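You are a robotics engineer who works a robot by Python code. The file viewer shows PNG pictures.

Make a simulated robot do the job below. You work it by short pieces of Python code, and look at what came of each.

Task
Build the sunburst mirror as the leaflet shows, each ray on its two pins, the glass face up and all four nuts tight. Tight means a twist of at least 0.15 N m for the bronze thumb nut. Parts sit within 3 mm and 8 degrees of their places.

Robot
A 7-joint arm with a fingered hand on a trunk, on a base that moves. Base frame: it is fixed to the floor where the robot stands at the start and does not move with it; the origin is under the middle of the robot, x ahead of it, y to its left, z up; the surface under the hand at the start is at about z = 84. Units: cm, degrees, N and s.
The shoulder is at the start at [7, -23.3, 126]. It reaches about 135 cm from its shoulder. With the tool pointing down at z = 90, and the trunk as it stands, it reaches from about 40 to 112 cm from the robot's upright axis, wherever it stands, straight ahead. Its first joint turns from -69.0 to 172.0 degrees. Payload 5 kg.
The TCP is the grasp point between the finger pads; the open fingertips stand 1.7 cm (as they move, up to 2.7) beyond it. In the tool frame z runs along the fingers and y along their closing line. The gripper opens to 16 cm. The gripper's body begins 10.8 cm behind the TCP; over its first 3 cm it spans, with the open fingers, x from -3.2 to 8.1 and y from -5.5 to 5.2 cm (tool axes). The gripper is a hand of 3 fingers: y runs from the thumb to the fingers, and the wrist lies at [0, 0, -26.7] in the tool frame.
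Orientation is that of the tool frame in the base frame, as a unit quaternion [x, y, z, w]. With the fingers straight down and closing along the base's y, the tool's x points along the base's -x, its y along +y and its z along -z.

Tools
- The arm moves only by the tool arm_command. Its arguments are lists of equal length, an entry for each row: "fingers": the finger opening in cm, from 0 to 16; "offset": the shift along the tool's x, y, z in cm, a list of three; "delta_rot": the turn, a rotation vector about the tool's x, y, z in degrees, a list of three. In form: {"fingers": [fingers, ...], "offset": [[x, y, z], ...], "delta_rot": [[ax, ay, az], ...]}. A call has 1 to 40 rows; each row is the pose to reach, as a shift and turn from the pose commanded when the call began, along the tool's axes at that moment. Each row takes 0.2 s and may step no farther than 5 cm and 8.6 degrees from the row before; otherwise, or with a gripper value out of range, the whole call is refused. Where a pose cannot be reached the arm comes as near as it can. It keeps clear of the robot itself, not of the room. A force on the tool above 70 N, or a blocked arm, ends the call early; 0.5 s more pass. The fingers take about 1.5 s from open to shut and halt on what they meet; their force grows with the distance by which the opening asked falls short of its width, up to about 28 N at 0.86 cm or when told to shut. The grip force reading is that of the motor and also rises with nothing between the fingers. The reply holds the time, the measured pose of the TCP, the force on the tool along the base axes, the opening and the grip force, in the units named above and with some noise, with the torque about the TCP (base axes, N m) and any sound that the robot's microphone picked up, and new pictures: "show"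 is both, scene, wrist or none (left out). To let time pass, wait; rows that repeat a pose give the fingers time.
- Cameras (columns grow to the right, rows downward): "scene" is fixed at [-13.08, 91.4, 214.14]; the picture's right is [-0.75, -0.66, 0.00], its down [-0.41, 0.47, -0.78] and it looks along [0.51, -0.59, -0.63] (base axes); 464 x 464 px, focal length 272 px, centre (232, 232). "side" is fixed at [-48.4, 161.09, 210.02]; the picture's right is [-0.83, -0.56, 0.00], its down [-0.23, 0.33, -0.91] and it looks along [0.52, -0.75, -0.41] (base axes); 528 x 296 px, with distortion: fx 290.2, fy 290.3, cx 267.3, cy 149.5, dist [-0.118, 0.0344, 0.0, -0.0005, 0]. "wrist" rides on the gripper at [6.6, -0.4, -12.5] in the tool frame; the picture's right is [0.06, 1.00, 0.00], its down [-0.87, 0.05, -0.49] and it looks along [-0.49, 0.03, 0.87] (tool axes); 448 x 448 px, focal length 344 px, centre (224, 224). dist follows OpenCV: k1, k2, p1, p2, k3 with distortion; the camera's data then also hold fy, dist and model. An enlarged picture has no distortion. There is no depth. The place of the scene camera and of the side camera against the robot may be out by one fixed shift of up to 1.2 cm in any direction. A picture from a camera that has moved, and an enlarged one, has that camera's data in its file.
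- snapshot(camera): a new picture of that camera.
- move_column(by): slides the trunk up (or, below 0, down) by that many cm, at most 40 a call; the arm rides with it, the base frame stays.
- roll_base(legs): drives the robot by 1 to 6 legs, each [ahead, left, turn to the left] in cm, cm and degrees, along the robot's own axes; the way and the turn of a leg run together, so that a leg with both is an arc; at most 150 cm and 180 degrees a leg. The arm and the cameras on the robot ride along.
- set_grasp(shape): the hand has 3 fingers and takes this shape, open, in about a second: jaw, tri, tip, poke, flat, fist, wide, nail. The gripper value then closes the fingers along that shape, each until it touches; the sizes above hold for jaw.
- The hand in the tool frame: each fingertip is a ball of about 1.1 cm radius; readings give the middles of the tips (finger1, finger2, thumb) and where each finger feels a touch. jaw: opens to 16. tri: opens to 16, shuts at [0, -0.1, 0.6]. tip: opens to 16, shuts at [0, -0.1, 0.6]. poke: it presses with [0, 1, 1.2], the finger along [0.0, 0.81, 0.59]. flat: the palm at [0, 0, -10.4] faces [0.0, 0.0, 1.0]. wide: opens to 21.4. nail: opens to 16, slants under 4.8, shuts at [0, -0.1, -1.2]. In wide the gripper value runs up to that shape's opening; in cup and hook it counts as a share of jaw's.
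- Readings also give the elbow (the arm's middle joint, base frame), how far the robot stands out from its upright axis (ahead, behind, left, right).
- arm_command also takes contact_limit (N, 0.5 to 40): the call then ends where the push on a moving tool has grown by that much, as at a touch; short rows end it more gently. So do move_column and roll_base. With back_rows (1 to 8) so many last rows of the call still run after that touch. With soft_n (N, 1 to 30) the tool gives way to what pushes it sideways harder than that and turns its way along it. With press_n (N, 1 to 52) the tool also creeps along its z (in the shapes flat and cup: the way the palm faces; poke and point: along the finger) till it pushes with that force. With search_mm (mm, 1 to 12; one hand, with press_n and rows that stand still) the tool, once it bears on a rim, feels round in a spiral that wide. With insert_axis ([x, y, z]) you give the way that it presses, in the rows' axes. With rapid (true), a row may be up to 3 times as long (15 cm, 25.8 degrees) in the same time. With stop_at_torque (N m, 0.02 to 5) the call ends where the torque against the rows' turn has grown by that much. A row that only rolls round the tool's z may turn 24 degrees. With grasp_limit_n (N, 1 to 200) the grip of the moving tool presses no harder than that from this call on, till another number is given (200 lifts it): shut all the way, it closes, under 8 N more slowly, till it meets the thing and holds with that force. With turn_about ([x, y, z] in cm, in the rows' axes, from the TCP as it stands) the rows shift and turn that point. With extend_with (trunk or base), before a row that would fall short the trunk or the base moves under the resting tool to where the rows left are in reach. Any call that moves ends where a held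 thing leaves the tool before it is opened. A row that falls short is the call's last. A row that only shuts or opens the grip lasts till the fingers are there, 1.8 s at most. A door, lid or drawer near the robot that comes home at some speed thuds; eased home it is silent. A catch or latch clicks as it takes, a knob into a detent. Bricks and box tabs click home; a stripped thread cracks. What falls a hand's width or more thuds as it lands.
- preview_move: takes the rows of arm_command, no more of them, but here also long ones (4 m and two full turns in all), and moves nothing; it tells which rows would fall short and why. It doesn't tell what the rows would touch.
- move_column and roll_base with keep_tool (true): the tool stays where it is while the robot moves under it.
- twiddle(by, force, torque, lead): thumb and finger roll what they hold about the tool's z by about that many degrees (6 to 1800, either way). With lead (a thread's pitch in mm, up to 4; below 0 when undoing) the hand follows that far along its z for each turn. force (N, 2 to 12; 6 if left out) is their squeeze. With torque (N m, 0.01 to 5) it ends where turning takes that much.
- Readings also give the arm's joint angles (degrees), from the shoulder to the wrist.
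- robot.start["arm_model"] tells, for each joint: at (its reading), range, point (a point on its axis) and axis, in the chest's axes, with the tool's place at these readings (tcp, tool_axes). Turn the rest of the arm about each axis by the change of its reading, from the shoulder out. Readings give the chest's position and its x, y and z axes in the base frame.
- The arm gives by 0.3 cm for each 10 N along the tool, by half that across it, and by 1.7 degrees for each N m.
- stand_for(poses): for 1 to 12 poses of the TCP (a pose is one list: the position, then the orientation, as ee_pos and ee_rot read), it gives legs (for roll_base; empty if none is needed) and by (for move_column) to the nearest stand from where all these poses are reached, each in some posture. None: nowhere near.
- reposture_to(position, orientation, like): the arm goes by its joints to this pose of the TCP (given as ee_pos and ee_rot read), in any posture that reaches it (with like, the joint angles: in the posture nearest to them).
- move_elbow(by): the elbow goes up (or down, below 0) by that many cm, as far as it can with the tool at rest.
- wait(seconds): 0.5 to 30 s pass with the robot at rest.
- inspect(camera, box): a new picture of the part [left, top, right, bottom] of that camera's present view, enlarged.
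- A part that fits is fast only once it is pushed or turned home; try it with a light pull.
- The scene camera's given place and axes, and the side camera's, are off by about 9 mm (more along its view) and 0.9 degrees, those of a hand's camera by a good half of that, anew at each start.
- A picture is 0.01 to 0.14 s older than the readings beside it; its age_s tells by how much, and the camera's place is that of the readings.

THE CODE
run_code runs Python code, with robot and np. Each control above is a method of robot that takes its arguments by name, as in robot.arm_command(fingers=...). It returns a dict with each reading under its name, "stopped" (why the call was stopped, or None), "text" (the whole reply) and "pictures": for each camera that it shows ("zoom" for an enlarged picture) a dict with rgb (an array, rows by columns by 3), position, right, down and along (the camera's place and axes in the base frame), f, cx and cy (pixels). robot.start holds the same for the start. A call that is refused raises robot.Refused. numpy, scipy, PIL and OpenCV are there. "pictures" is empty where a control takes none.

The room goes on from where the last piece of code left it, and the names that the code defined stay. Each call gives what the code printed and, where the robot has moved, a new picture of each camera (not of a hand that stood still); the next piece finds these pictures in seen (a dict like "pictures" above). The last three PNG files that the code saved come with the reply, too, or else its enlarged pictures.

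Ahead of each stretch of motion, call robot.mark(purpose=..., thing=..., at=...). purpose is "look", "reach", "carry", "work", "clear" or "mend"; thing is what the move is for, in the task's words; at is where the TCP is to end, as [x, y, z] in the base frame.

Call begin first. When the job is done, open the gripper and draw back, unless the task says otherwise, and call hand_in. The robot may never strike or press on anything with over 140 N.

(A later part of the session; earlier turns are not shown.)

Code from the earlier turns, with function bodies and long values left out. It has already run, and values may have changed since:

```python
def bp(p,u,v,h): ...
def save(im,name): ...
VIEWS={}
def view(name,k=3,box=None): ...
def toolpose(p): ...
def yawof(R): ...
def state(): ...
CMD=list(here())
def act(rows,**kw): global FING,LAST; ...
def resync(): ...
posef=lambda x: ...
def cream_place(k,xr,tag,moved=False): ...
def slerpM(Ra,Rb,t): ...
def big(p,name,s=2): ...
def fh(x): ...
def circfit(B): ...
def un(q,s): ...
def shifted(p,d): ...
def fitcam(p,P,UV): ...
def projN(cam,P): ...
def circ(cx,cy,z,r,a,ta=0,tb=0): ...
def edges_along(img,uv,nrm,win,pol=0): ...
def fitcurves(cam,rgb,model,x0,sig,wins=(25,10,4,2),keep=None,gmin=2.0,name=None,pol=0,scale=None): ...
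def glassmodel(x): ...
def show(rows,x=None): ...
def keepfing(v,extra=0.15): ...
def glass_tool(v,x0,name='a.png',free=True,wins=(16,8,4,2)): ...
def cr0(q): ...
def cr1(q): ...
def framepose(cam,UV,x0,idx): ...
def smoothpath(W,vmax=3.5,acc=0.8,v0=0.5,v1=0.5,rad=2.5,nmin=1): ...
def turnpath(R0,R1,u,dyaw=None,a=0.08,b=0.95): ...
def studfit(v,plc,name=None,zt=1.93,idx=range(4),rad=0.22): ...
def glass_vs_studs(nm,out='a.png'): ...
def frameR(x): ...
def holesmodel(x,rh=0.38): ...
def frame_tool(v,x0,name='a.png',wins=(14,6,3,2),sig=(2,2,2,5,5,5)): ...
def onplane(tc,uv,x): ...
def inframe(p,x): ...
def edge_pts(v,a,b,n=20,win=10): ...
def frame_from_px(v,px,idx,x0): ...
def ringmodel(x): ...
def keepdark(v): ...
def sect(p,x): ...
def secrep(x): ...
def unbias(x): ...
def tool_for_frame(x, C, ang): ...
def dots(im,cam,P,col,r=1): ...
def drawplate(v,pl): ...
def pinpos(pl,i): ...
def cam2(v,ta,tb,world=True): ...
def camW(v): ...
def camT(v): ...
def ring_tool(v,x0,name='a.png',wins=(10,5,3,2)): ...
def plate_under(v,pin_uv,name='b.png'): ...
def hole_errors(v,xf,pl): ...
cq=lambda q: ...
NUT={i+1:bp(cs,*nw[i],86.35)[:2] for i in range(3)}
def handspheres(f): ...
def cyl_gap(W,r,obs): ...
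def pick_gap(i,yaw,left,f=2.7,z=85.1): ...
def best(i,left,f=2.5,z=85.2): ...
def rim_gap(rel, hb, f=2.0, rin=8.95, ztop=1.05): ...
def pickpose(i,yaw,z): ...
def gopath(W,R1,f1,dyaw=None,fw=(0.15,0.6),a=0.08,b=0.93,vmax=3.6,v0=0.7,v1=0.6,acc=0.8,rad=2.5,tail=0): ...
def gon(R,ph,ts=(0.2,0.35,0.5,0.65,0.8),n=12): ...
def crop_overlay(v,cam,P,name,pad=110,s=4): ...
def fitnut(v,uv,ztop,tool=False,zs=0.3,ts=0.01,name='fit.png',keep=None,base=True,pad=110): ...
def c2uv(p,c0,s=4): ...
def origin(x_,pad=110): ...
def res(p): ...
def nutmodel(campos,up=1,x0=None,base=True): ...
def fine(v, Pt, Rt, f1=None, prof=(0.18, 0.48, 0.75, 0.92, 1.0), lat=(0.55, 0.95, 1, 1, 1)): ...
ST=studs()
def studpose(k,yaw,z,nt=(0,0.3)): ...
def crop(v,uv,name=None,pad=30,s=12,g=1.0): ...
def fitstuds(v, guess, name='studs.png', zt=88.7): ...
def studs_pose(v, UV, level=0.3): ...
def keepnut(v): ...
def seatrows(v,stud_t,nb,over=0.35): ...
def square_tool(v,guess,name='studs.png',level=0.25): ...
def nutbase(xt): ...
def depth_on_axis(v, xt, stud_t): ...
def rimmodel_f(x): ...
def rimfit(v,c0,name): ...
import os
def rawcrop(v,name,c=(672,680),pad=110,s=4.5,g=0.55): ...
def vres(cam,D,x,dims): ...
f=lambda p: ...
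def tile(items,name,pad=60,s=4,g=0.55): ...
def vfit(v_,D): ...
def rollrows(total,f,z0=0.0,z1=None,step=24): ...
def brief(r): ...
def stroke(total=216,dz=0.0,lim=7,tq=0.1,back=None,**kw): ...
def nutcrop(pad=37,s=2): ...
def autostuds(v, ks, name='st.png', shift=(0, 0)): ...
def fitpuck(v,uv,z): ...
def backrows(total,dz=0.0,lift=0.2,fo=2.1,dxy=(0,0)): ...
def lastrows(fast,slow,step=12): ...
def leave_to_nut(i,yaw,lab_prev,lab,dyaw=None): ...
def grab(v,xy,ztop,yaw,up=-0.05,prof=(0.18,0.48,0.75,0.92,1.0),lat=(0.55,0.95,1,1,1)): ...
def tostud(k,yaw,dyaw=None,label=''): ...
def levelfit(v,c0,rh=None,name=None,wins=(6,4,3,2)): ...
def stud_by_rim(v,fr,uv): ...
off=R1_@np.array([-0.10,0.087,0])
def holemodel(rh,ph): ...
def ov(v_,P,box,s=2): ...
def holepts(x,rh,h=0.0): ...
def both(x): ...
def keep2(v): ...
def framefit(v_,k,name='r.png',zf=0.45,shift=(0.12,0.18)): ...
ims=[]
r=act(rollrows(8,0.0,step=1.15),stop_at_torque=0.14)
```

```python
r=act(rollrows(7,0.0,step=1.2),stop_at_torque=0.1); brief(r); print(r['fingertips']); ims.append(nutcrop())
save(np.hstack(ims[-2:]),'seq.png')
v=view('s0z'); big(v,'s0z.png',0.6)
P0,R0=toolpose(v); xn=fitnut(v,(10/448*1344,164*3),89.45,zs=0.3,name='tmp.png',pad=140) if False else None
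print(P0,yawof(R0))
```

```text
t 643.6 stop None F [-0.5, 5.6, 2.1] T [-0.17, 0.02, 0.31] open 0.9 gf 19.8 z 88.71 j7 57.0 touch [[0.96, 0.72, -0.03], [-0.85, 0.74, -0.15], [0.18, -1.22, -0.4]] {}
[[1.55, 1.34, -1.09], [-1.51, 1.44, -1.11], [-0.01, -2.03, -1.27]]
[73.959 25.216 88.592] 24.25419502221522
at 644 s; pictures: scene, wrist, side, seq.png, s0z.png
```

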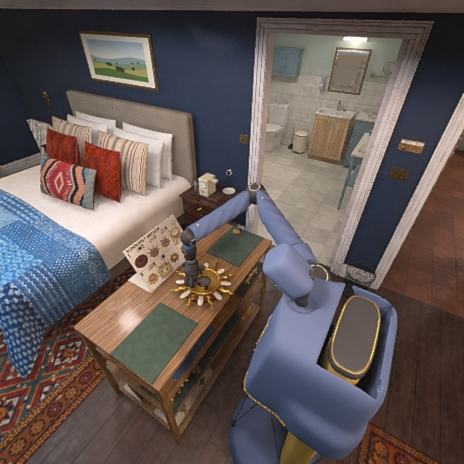

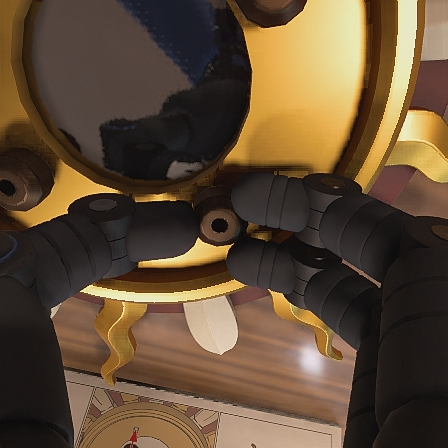

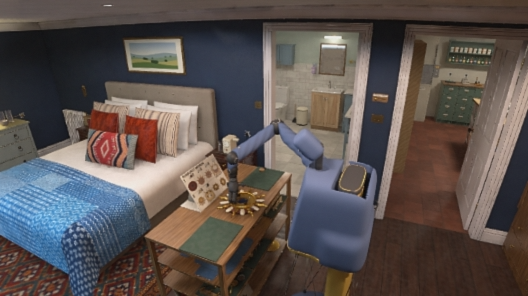

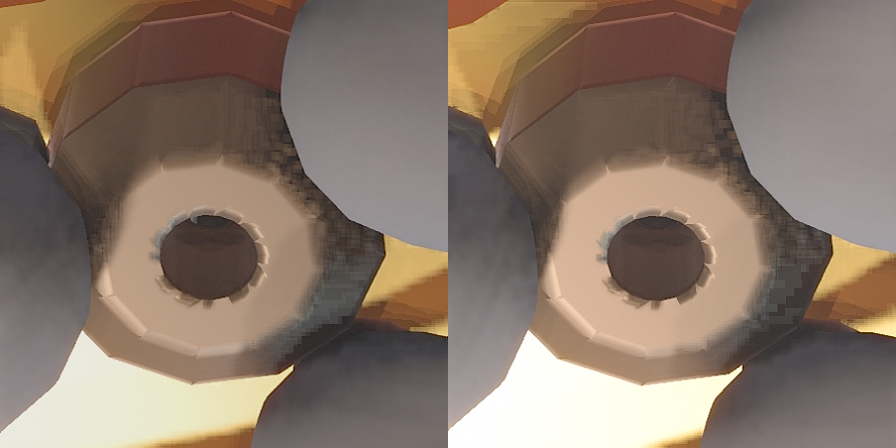

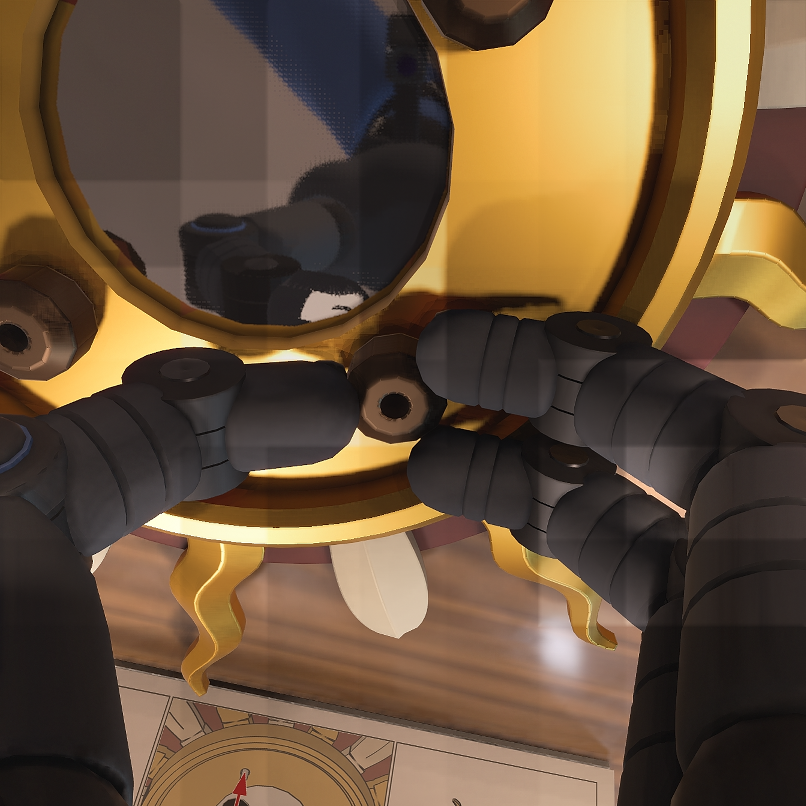

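```python
NUT[4]=np.array([88.78,-35.4]); PUCK=np.array([88.95,-31.42])
def leave_to_nut(i,yaw,lab_prev,lab,dyaw=None):
    resync(); P0=CMD[0].copy()
    robot.mark(purpose='clear',thing='bronze thumb nut '+lab_prev,at=[float(P0[0]),float(P0[1]),92.0])
    Ra=CMD[1].copy()
    r=act(dict(fingers=[2.0],offset=[[0,0,0]],delta_rot=[[0,0,0]])); brief(r)
    P0=CMD[0].copy(); Pg,R1=pickpose(i,yaw,88.9)
    rows=gopath([P0+[0,0,5.8],np.r_[Pg[:2],93.8],Pg],R1,2.55,fw=(0.04,0.3),a=0.08,rad=2.3,dyaw=dyaw)
    pv=robot.preview_move(**rows); print(len(rows['fingers']),pv['text'])
    robot.mark(purpose='reach',thing='bronze thumb nut '+lab,at=[float(Pg[0]),float(Pg[1]),84.9])
    if 'every row is in reach' in pv['text']:
        r=act(rows); state()
leave_to_nut(4,105,'(third)','(fourth)')
v=view('n4a'); big(v,'n4a.png',0.75)
cam=camW(v); uv=projN(cam,np.array([[*NUT[4],86.4]]))[0]; print(uv*0.75)
```

```text
t 645.6 stop None F [-5.4, -4.5, -0.4] T [-0.08, 0.12, 0.13] open 1.91 gf 0.1 z 88.55 j7 57.0 touch None {}
24 every row is in reach
fingertips at the last pose, as now bent (base frame): [[87.0, -37.6, 89.4], [86.4, -34.6, 89.6], [90.8, -35.0, 89.7]]
t 651.0 stop None P [ 88.68 -35.67  88.35] yaw 104.70 tilt [-0.03  0.24] F [-0.3, -0.8, -0.6] T [0.01, -0.02, 0.02] open 2.37 gf 0.0 q [114.0, 62.5, -134.7, 64.4, -73.2, 19.6, -94.1]
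   tips [[1.4, 2.28, -1.1], [-1.52, 2.31, -1.13], [-0.02, -2.39, -1.2]] {}
[488.469 458.689]
at 651 s; pictures: scene, wrist, side, n4a.png
```

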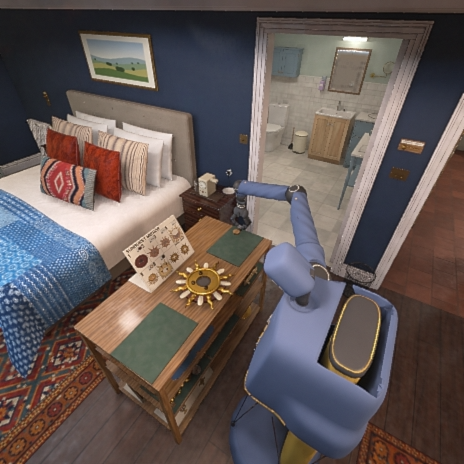

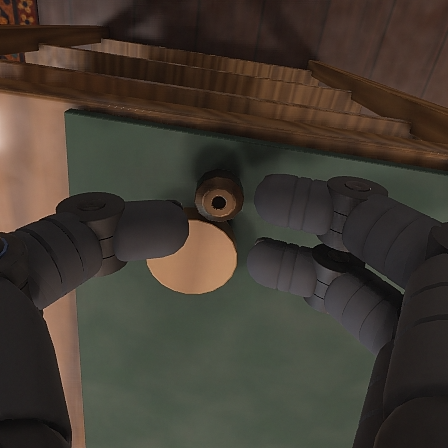

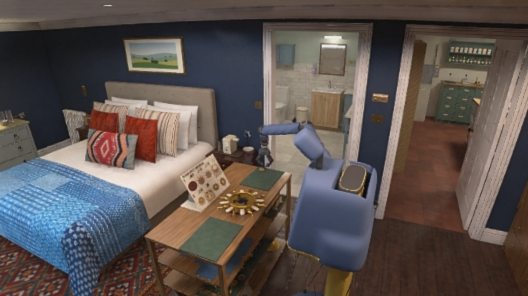

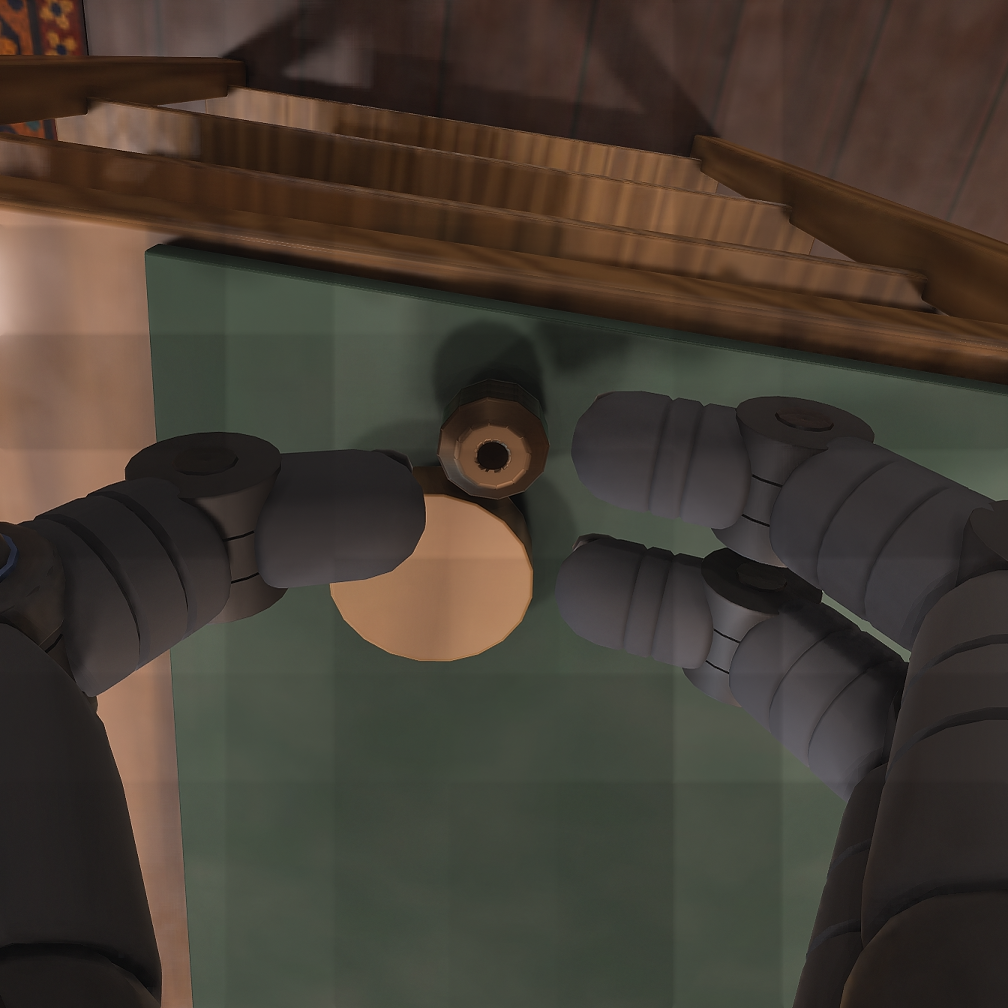

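```python
x4=fitnut(v,(491/0.75,456/0.75),86.35,zs=0.2,name='f4.png')
xp=fitpuck(v,(431/0.75,578/0.75),x4[2]); print(toolpose(v)[0])
NUT[4]=x4[:2].copy(); PUCK=xp[:2].copy()
ys=np.arange(95,116,1.); g=[pick_gap(4,y,(4,),2.37,84.8) for y in ys]; yb=ys[int(np.argmax(g))]; print(yb,max(g),[round(float(pick_gap(4,y,(4,),1.4,84.8)),2) for y in (yb-2,yb,yb+2,yb+4)])
```

```text
fit [ 88.739 -35.557  86.54   -5.714  -0.      0.   ] n 149 med 0.39 inl 104
fit [ 89.067 -31.903   2.421] n 55 med 0.37 inl 53
[ 88.678 -35.672  88.353]
103.0 0.13886966521630262 [-0.33, -0.25, -0.18, -0.18]
at 651 s; pictures: f4.png
```

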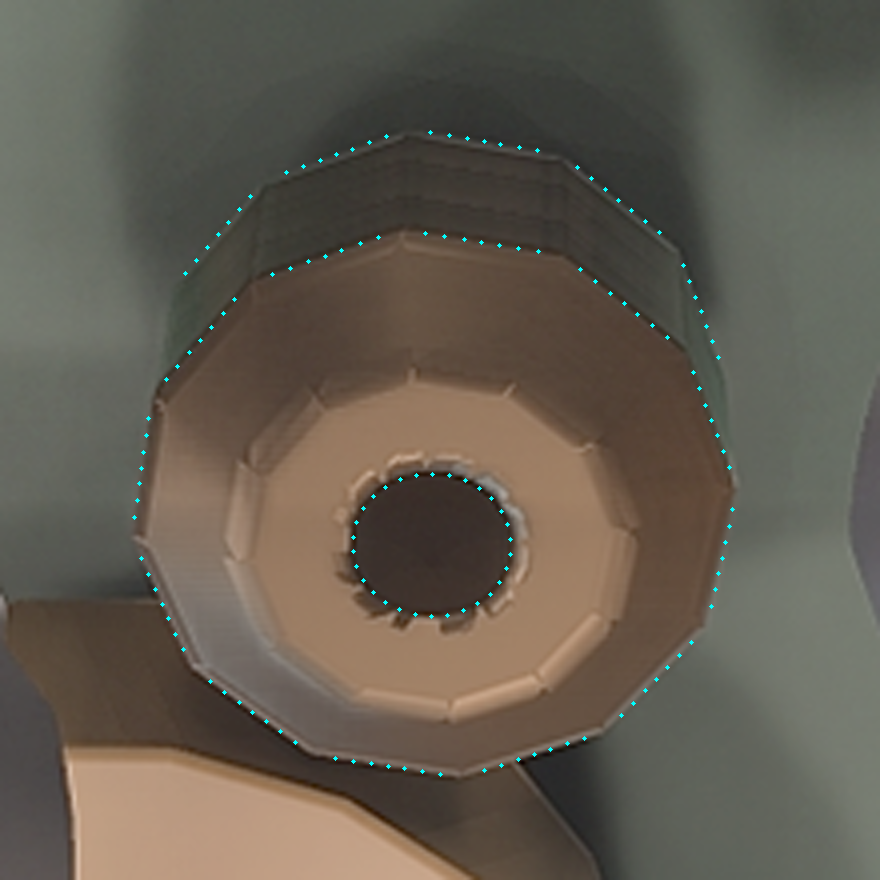

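```python
PUCK=NUT[4]+[0.27,3.9]
ys=np.arange(98,113,1.); go=np.array([pick_gap(4,y,(4,),2.37,84.8) for y in ys]); gc=np.array([pick_gap(4,y,(4,),1.5,84.8) for y in ys]); print(np.c_[ys,go,gc].round(2).T)
yb=ys[int(np.argmax(np.minimum(go-0.1,gc+0.15)))]; print(yb)
r=grab(v,x4[:2],x4[2],yb,up=0.0)
vc=view('n4c'); big(vc,'n4c.png',0.75)
```

```text
[[ 98.    99.   100.   101.   102.   103.   104.   105.   106.   107.   108.   109.   110.   111.   112.  ]
 [  0.08   0.12   0.16   0.2    0.25   0.29   0.33   0.29   0.24   0.2    0.15   0.11   0.06   0.02  -0.03]
 [ -0.24  -0.21  -0.17  -0.13  -0.09  -0.06  -0.02   0.02   0.05   0.08   0.04  -0.    -0.04  -0.08  -0.12]]
105.0
[-0.084, -0.327, 3.214] [-0.037, 0.237, -0.296]
t 653.5 stop None F [0.3, 0.2, 0.3] T [0.0, 0.03, 0.0] open 2.37 gf 0.1 z 85.17 j7 -94.5 touch None {}
t 654.4 stop None F [-0.1, -0.1, 0.0] T [0.03, -0.02, 0.04] open 1.54 gf 3.4 z 85.15 j7 -94.5 touch [[0.81, 0.9, -1.1], [-0.87, 1.07, -1.04], [-0.23, -1.1, -1.08]] {}
[[1.48, 1.38, -1.14], [-1.53, 1.78, -1.2], [0.05, -2.03, -1.39]]
at 654 s; pictures: scene, wrist, side, n4c.png
```

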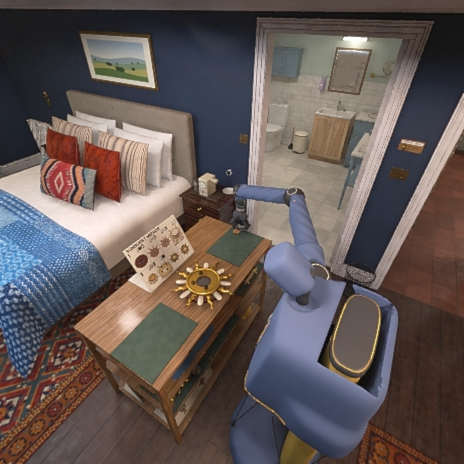

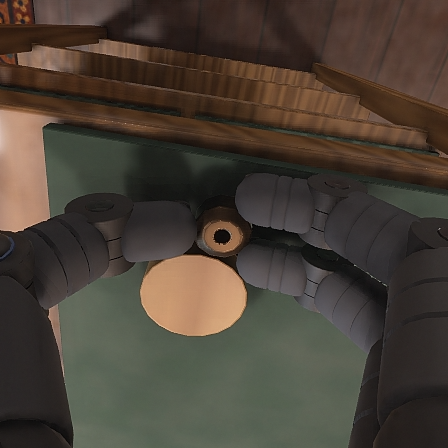

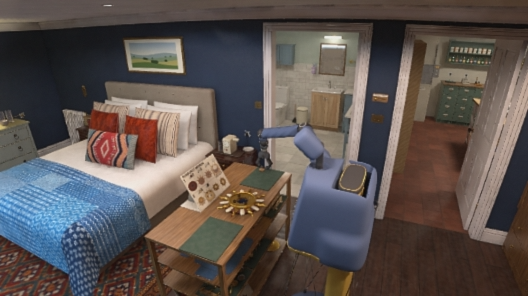

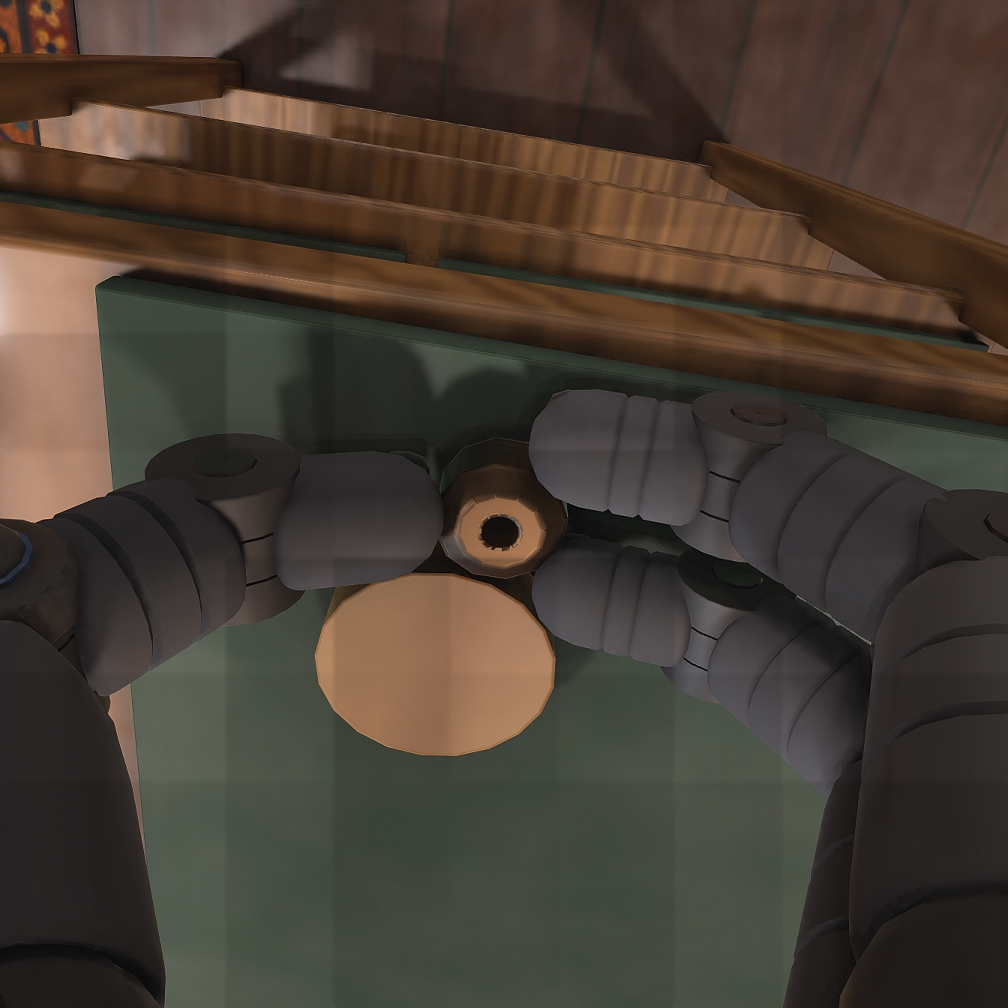

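```python
xt=fitnut(vc,(499/0.75,532/0.75),-1.35,tool=True,zs=0.2,ts=0.3,name='ft.png',keep=keepnut(vc)); print(nutbase(xt).round(3))
for nm,uv in (('n1c',(503,528)),('n2c',(508,527)),('n1e',(507,540))):
    fitnut(VIEWS[nm],(uv[0]/0.75,uv[1]/0.75),-1.35,tool=True,zs=0.2,ts=0.3,name='tmp.png',keep=keepnut(VIEWS[nm]))
os.remove('tmp.png')
```

```text
fit [-0.076  0.11  -1.313 -9.045 -0.024  0.244] n 85 med 0.27 inl 66
[-0.07   0.111  0.107]
fit [ -0.029   0.148  -1.252 -14.779   0.034   0.186] n 96 med 0.51 inl 69
fit [ 0.078  0.233 -1.371 11.09   0.007 -0.156] n 88 med 0.42 inl 66
fit [-0.052  0.244 -1.575  8.473  2.709  1.2  ] n 86 med 0.35 inl 69
at 654 s; pictures: ft.png
```

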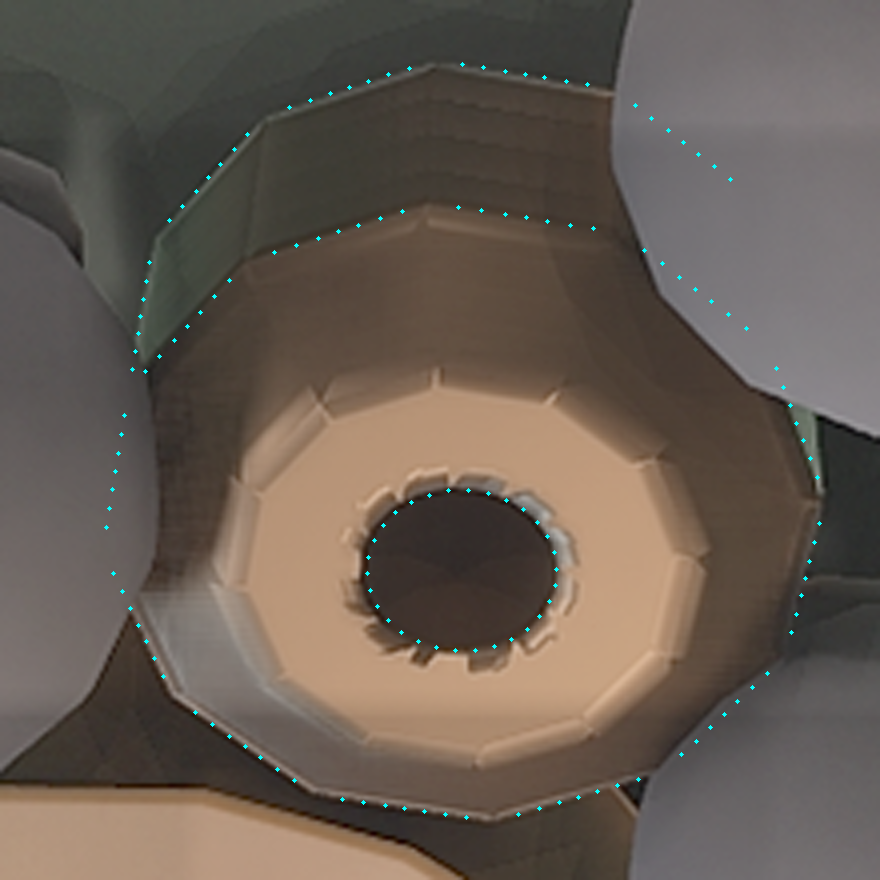

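```python
r=act(dict(fingers=[0.0]*3,offset=[[-0.03,0,0.12],[-0.05,0,0.22],[-0.05,0,0.26]],delta_rot=[[0,0,0]]*3)); brief(r); print(r['fingertips'])
vc=view('n4d'); big(vc,'n4d.png',0.6)
xt=fitnut(vc,(500/0.75,535/0.75),-1.45,tool=True,zs=0.2,ts=1,name='ft.png',keep=keepnut(vc)); print(nutbase(xt).round(3))
```

```text
t 655.5 stop None F [0.1, 0.3, 3.1] T [0.02, 0.02, -0.02] open 1.49 gf 7.0 z 85.03 j7 -94.5 touch [[0.93, 0.8, -1.04], [-0.85, 1.13, -0.56], [-0.16, -1.04, -1.19]] {}
[[1.48, 1.38, -1.14], [-1.53, 1.78, -1.2], [0.03, -1.99, -1.4]]
fit [-0.039  0.107 -1.453 -9.727 -0.435  0.333] n 87 med 0.23 inl 68
[-0.03   0.118 -0.033]
at 655 s; pictures: scene, wrist, side, n4d.png, ft.png
```

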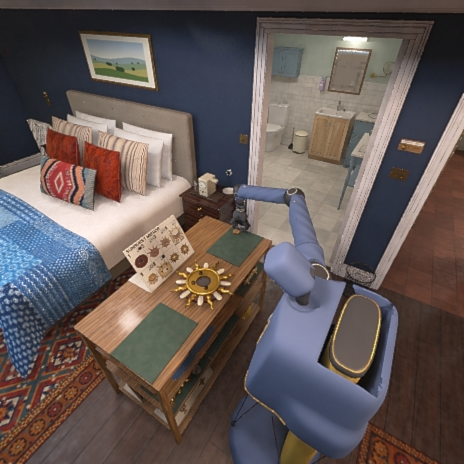

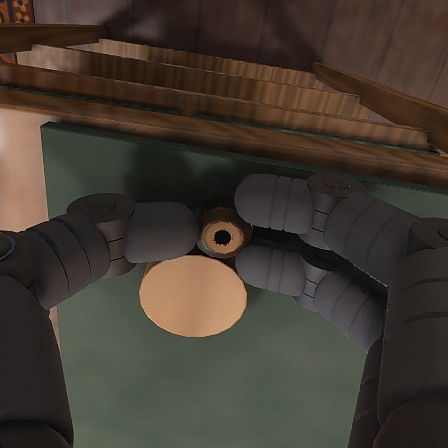

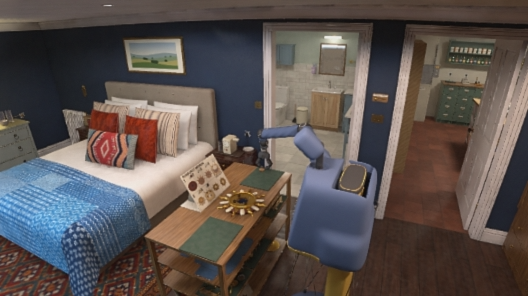

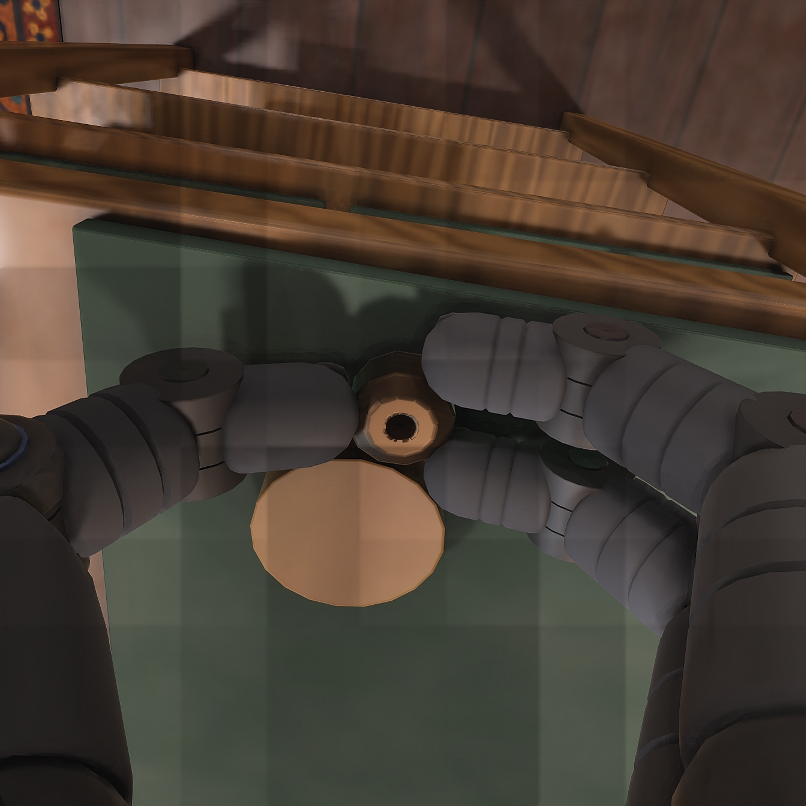

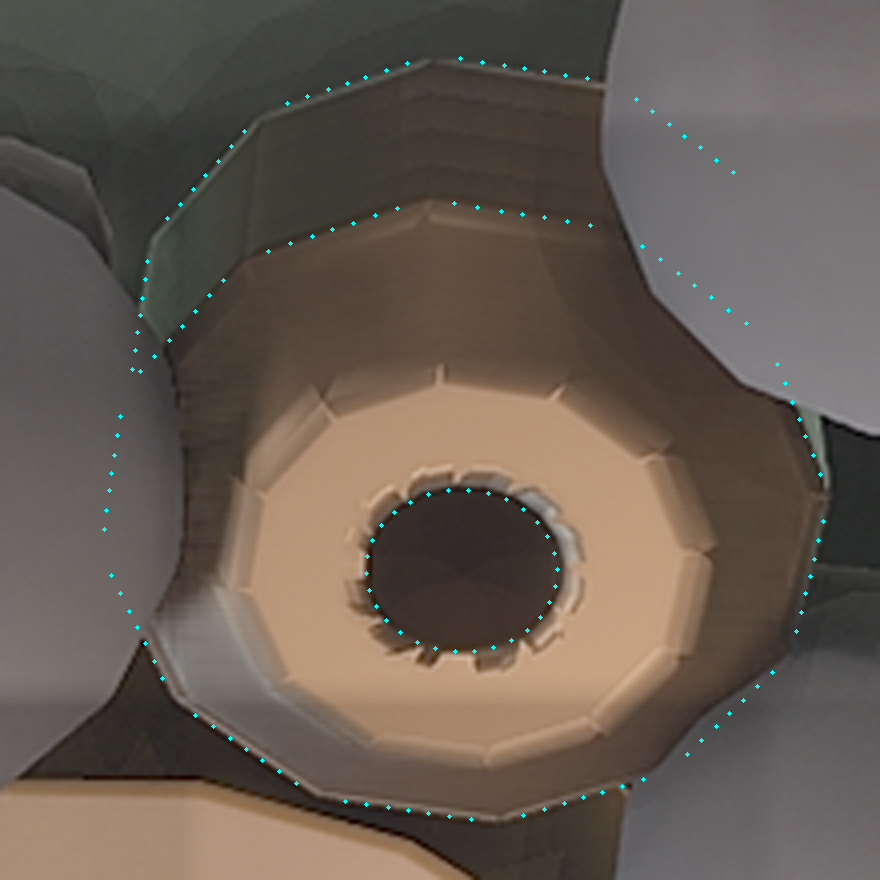

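```python
r=tostud(2,72,label='(fourth)')
v=view('s2a'); big(v,'s2a.png',0.75)
print(projN(camW(v),np.array([[*ST[2],88.7]]))[0]*0.75)
```

```text
24 every row is in reach
fingertips at the last pose, as now bent (base frame): [[66.3, 13.6, 93.2], [66.9, 16.5, 93.2], [70.0, 13.9, 93.4]]
t 660.6 stop None P [68.13 14.44 92.09] yaw 71.87 tilt [0.23 0.21] F [0.5, 0.6, -0.2] T [0.01, 0.0, -0.01] open 1.34 gf 5.6 q [114.8, 51.1, -119.7, 122.5, -73.5, 7.1, 6.6]
   tips [[1.48, 1.38, -1.14], [-1.48, 1.82, -1.15], [-0.04, -1.91, -1.34]] {'touch': [[0.9, 0.81, -0.73], [-0.93, 1.05, -0.61], [-0.14, -1.08, -1.1]]}
[504.097 429.245]
at 661 s; pictures: scene, wrist, side, s2a.png
```

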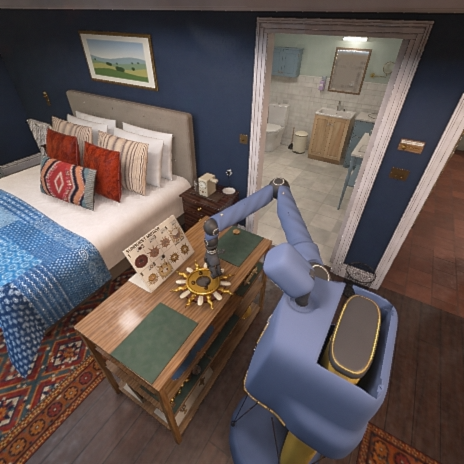

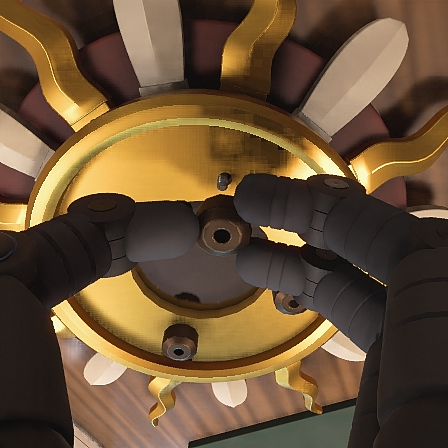

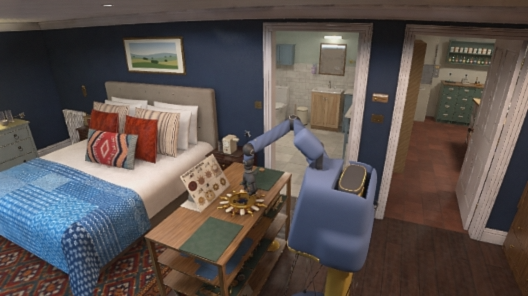

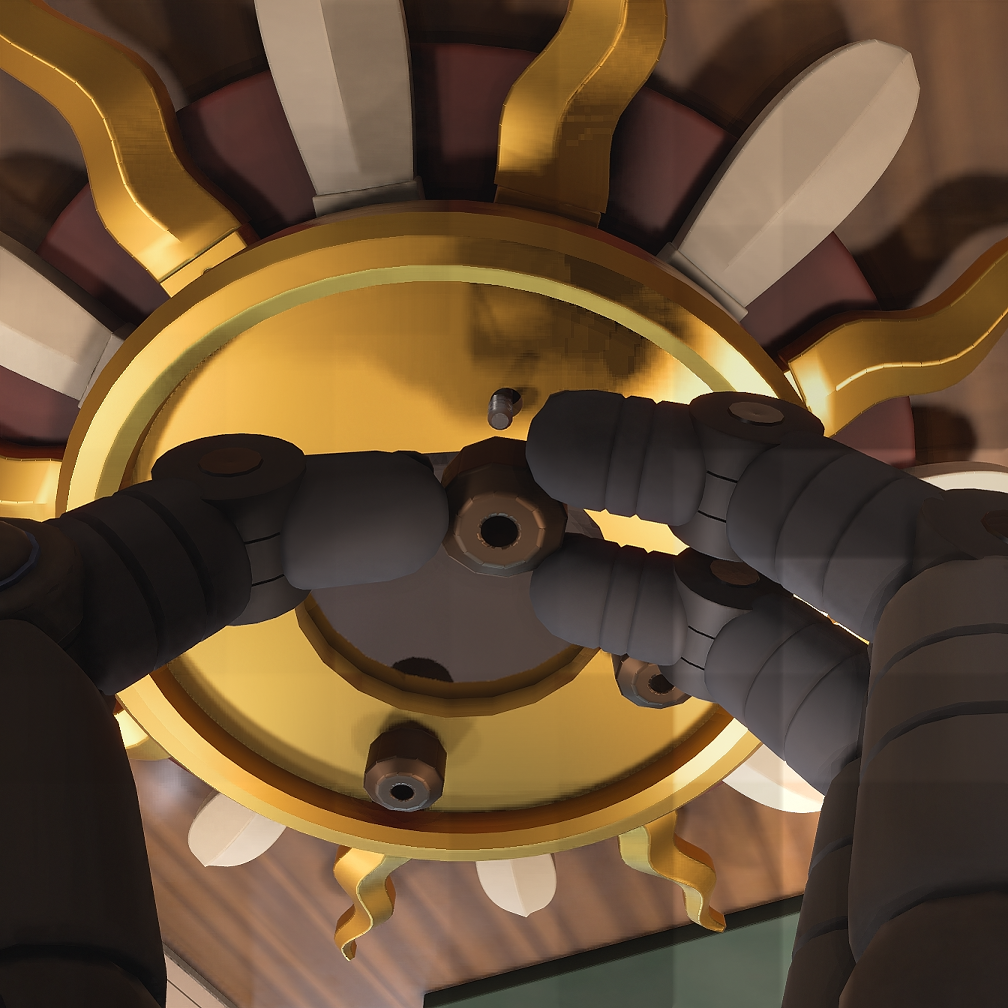

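```python
UV=fitstuds(v,{2:(500/0.75,420/0.75)})
P0,R0=toolpose(v); c0=R0.T@(np.array([70.86,19.93,87.85])+off-P0)
kd=keepdark(v); keepr=lambda P,uv: kd(P,uv)&(np.hypot(uv[:,0]-670,uv[:,1]-690)>130)
fr=fitcurves(camT(v),v['rgb'],rimmodel_f,np.r_[c0+[0.13,0,0],0,0],[1,1,1,1,1],wins=(12,8,5,3,2),keep=keepr,gmin=1.0,name='r.png')
s_t=stud_by_rim(v,fr,UV[2]); print('stud by rim',s_t.round(3),'by pose',(R0.T@(bp(camW(v),*UV[2],88.72)-P0)).round(3))
print('from the square',(fr[:3]-R0.T@off+R0.T@np.r_[ST[2]-[70.86,19.93],0.85]).round(3))
xt=fitnut(v,(498/0.75,531/0.75),-1.35,tool=True,zs=0.15,ts=2,name='ft.png',keep=keepnut(v)); print(nutbase(xt).round(3))
```

```text
fit [68.09  14.421  0.213] n 36 med 0.42 inl 30
fit [-5.706 -0.85   4.152 -0.168  0.236] n 200 med 0.25 inl 190
stud by rim [0.093 0.044 3.275] by pose [0.054 0.046 3.366]
from the square [0.11  0.085 3.273]
fit [-0.097  0.1   -1.259 18.733 -1.82   0.614] n 82 med 0.4 inl 54
[-0.081  0.145  0.16 ]
at 661 s; pictures: studs.png, r.png, ft.png
```

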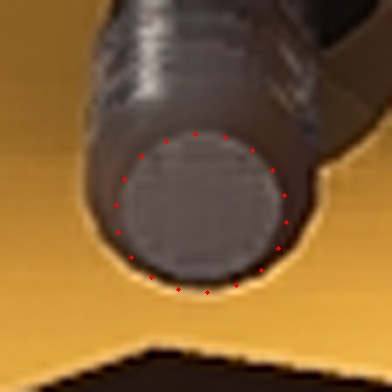

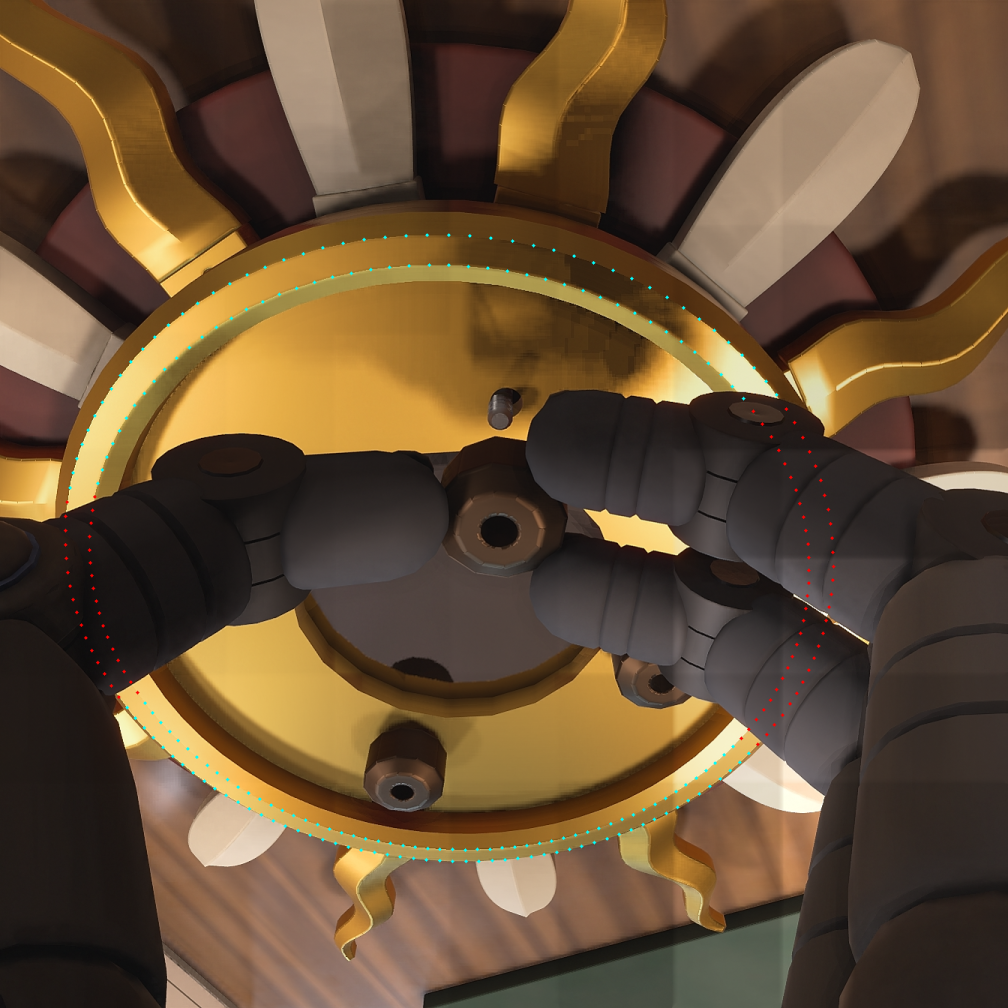

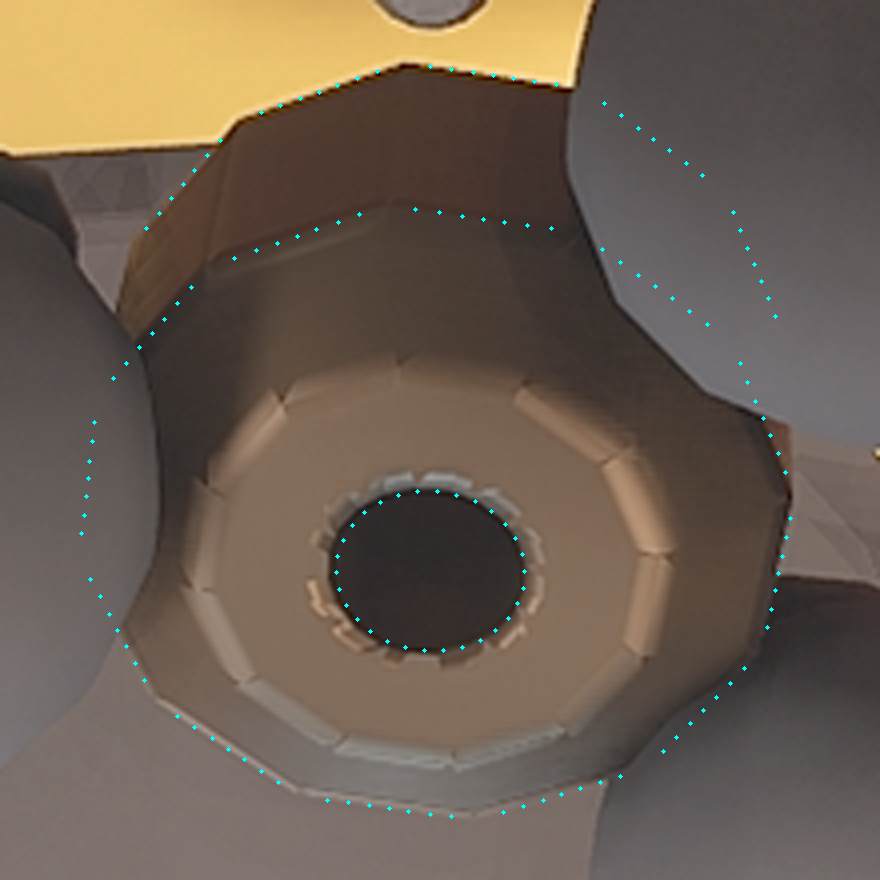

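```python
rows=seatrows(v,[0.10,0.055,3.275],[0.05,0.13,0.12],over=0.36); print(rows['offset'][-1])
r=act(rows,contact_limit=3); brief(r)
v2=view('s2b'); kd=keepdark(v2)
f2=fitcurves(camT(v2),v2['rgb'],rimmodel_f,fr-np.r_[rows['offset'][-1],0,0]+[0,0,0.08,0,0],[1,1,1,1,1],wins=(10,6,4,2),keep=keepr,gmin=1.0,name='r.png')
print('stud',(np.array([0.10,0.055,3.275])+f2[:3]-fr[:3]).round(3))
xt=fitnut(v2,(498/0.75,531/0.75),-1.3,tool=True,zs=0.15,ts=2,name='ft.png',keep=keepnut(v2)); print(nutbase(xt).round(3))
```

```text
[0.052, -0.074, 3.505]
t 663.8 stop stopped in row 10: the force on the tool changed by as much as was asked; the commanded pose now lies on the row's line, as far along as the tool got F [0.4, -3.1, -1.0] T [0.01, 0.01, 0.0] open 1.34 gf 6.8 z 88.56 j7 6.0 touch [[0.96, 0.81, -0.36], [-0.92, 1.02, -0.4], [-0.26, -1.12, -1.14]] {}
fit [-5.786 -0.801  0.706 -0.161  0.369] n 170 med 0.3 inl 151
stud [ 0.02   0.104 -0.171]
fit [ -0.077   0.108  -1.183 -10.991   1.036  -1.093] n 83 med 0.45 inl 65
[-0.104  0.082  0.236]
at 664 s; pictures: scene, wrist, side, r.png, ft.png
```

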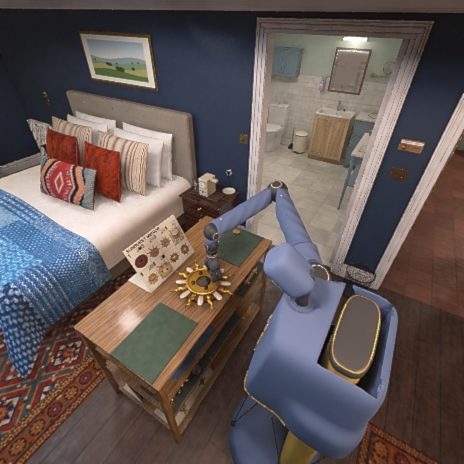

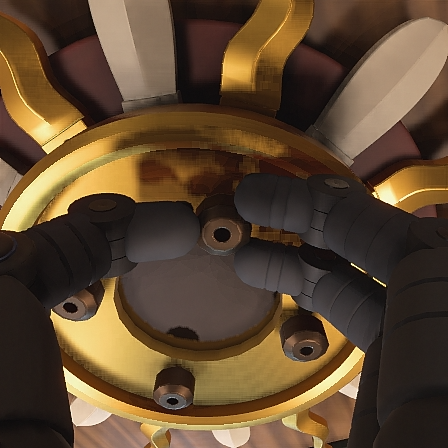

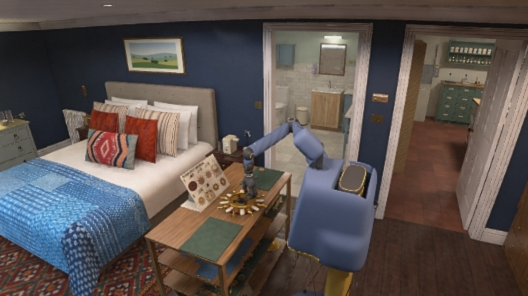

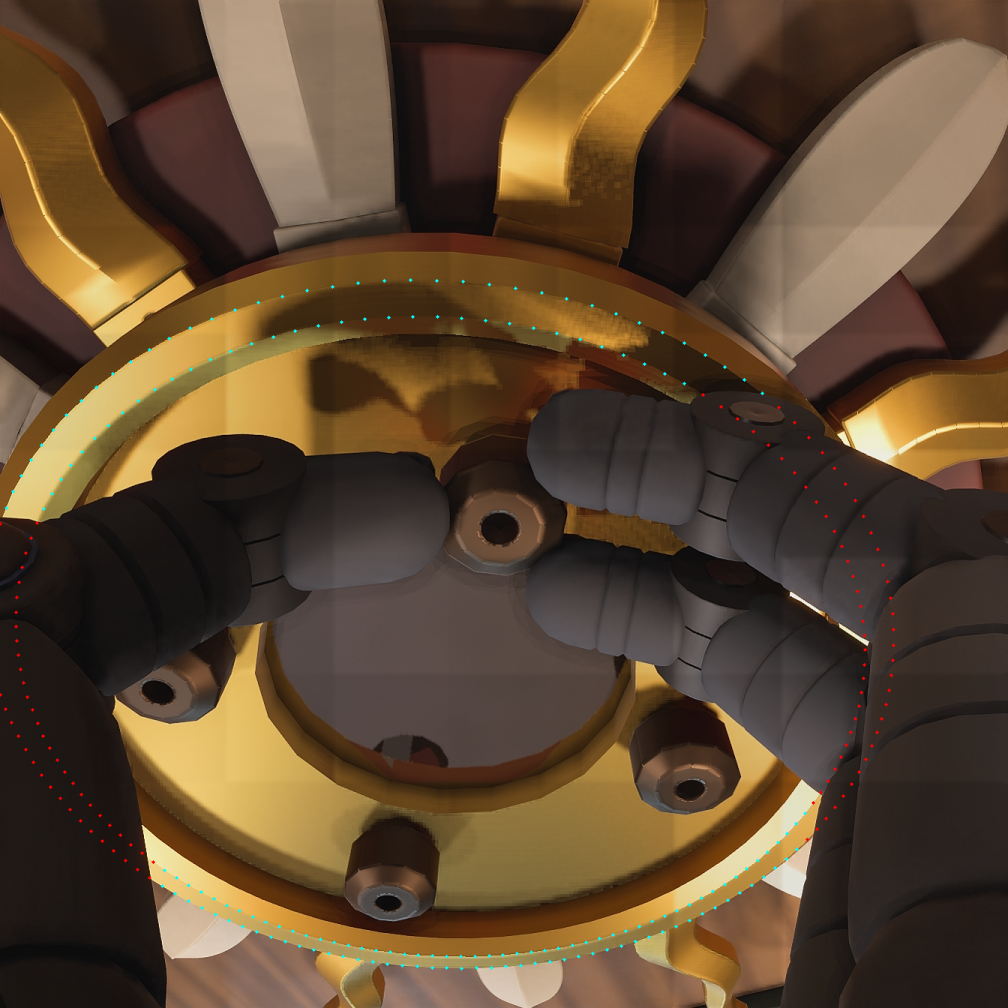

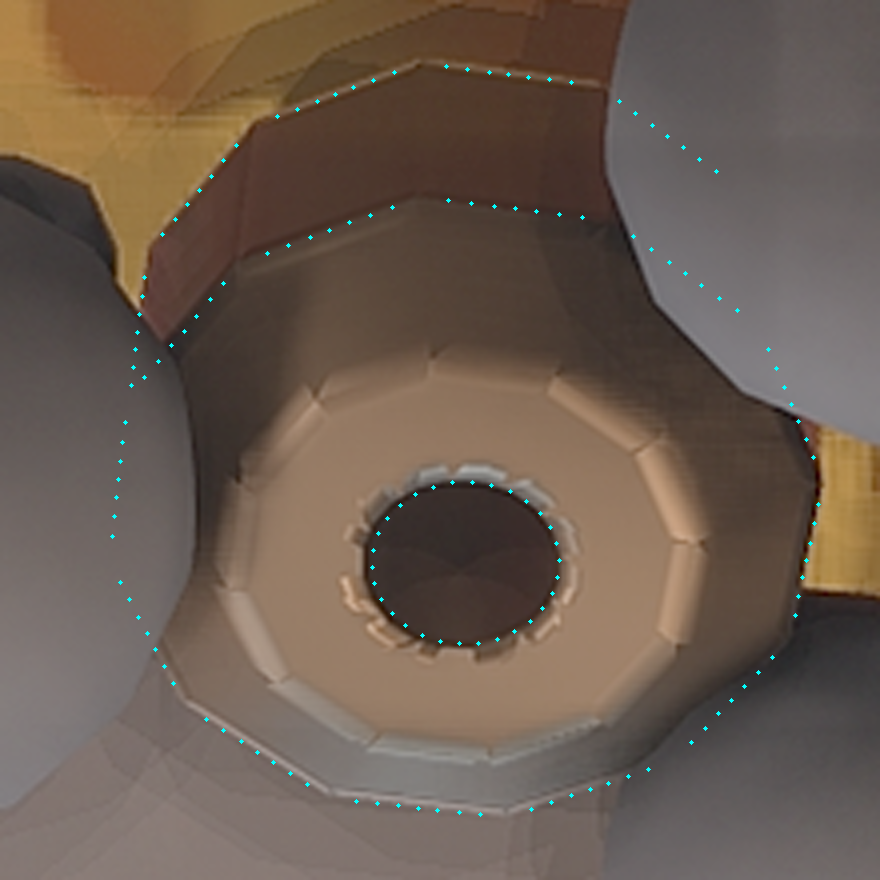

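```python
robot.mark(purpose='work',thing='bronze thumb nut (fourth)',at=[68.05,14.6,88.6])
n=4
r=act(dict(fingers=[0.0]*n,offset=[[0.04,0,0]]*n,delta_rot=[[0,0,5.0*(i+1)] for i in range(n)]),press_n=3,turn_about=[-0.05,0.11,0]); brief(r)
def ringstud(v_,k,zf,name='r.png'):
    P0,R0=toolpose(v_); d=R0.T@(np.r_[[70.86,19.93]-ST[k],0]+off); kd=keepdark(v_)
    x=fitcurves(camT(v_),v_['rgb'],rimmodel_f,np.r_[np.array([0.08,0.08,zf])+d,0,0],[1,1,1,1,1],wins=(12,8,5,3,2),keep=lambda P,uv: kd(P,uv)&(np.hypot(uv[:,0]-670,uv[:,1]-690)>130),gmin=1.0,name=name)
    print('stud foot in tool',(x[:3]-d).round(3)); return x[:3]-d
v3=view('s2c'); s=ringstud(v3,2,0.6)
xt=fitnut(v3,(499/0.75,530/0.75),-1.3,tool=True,zs=0.15,ts=2,name='ft.png',keep=keepnut(v3)); print(nutbase(xt).round(3))
```

```text
t 665.0 stop None F [-3.3, -0.8, 3.3] T [0.03, 0.02, 0.02] open 1.35 gf 7.4 z 88.45 j7 25.6 touch [[0.91, 0.77, -0.34], [-0.91, 1.11, -0.38], [-0.14, -1.08, -1.09]] {}
fit [-5.748  1.249  0.656  0.175  0.335] n 175 med 0.27 inl 160
stud foot in tool [0.04  0.134 0.612]
fit [ -0.143   0.122  -1.116 -13.15   -0.184  -0.617] n 81 med 0.56 inl 54
[-0.158  0.126  0.304]
at 665 s; pictures: scene, wrist, side, r.png, ft.png
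```

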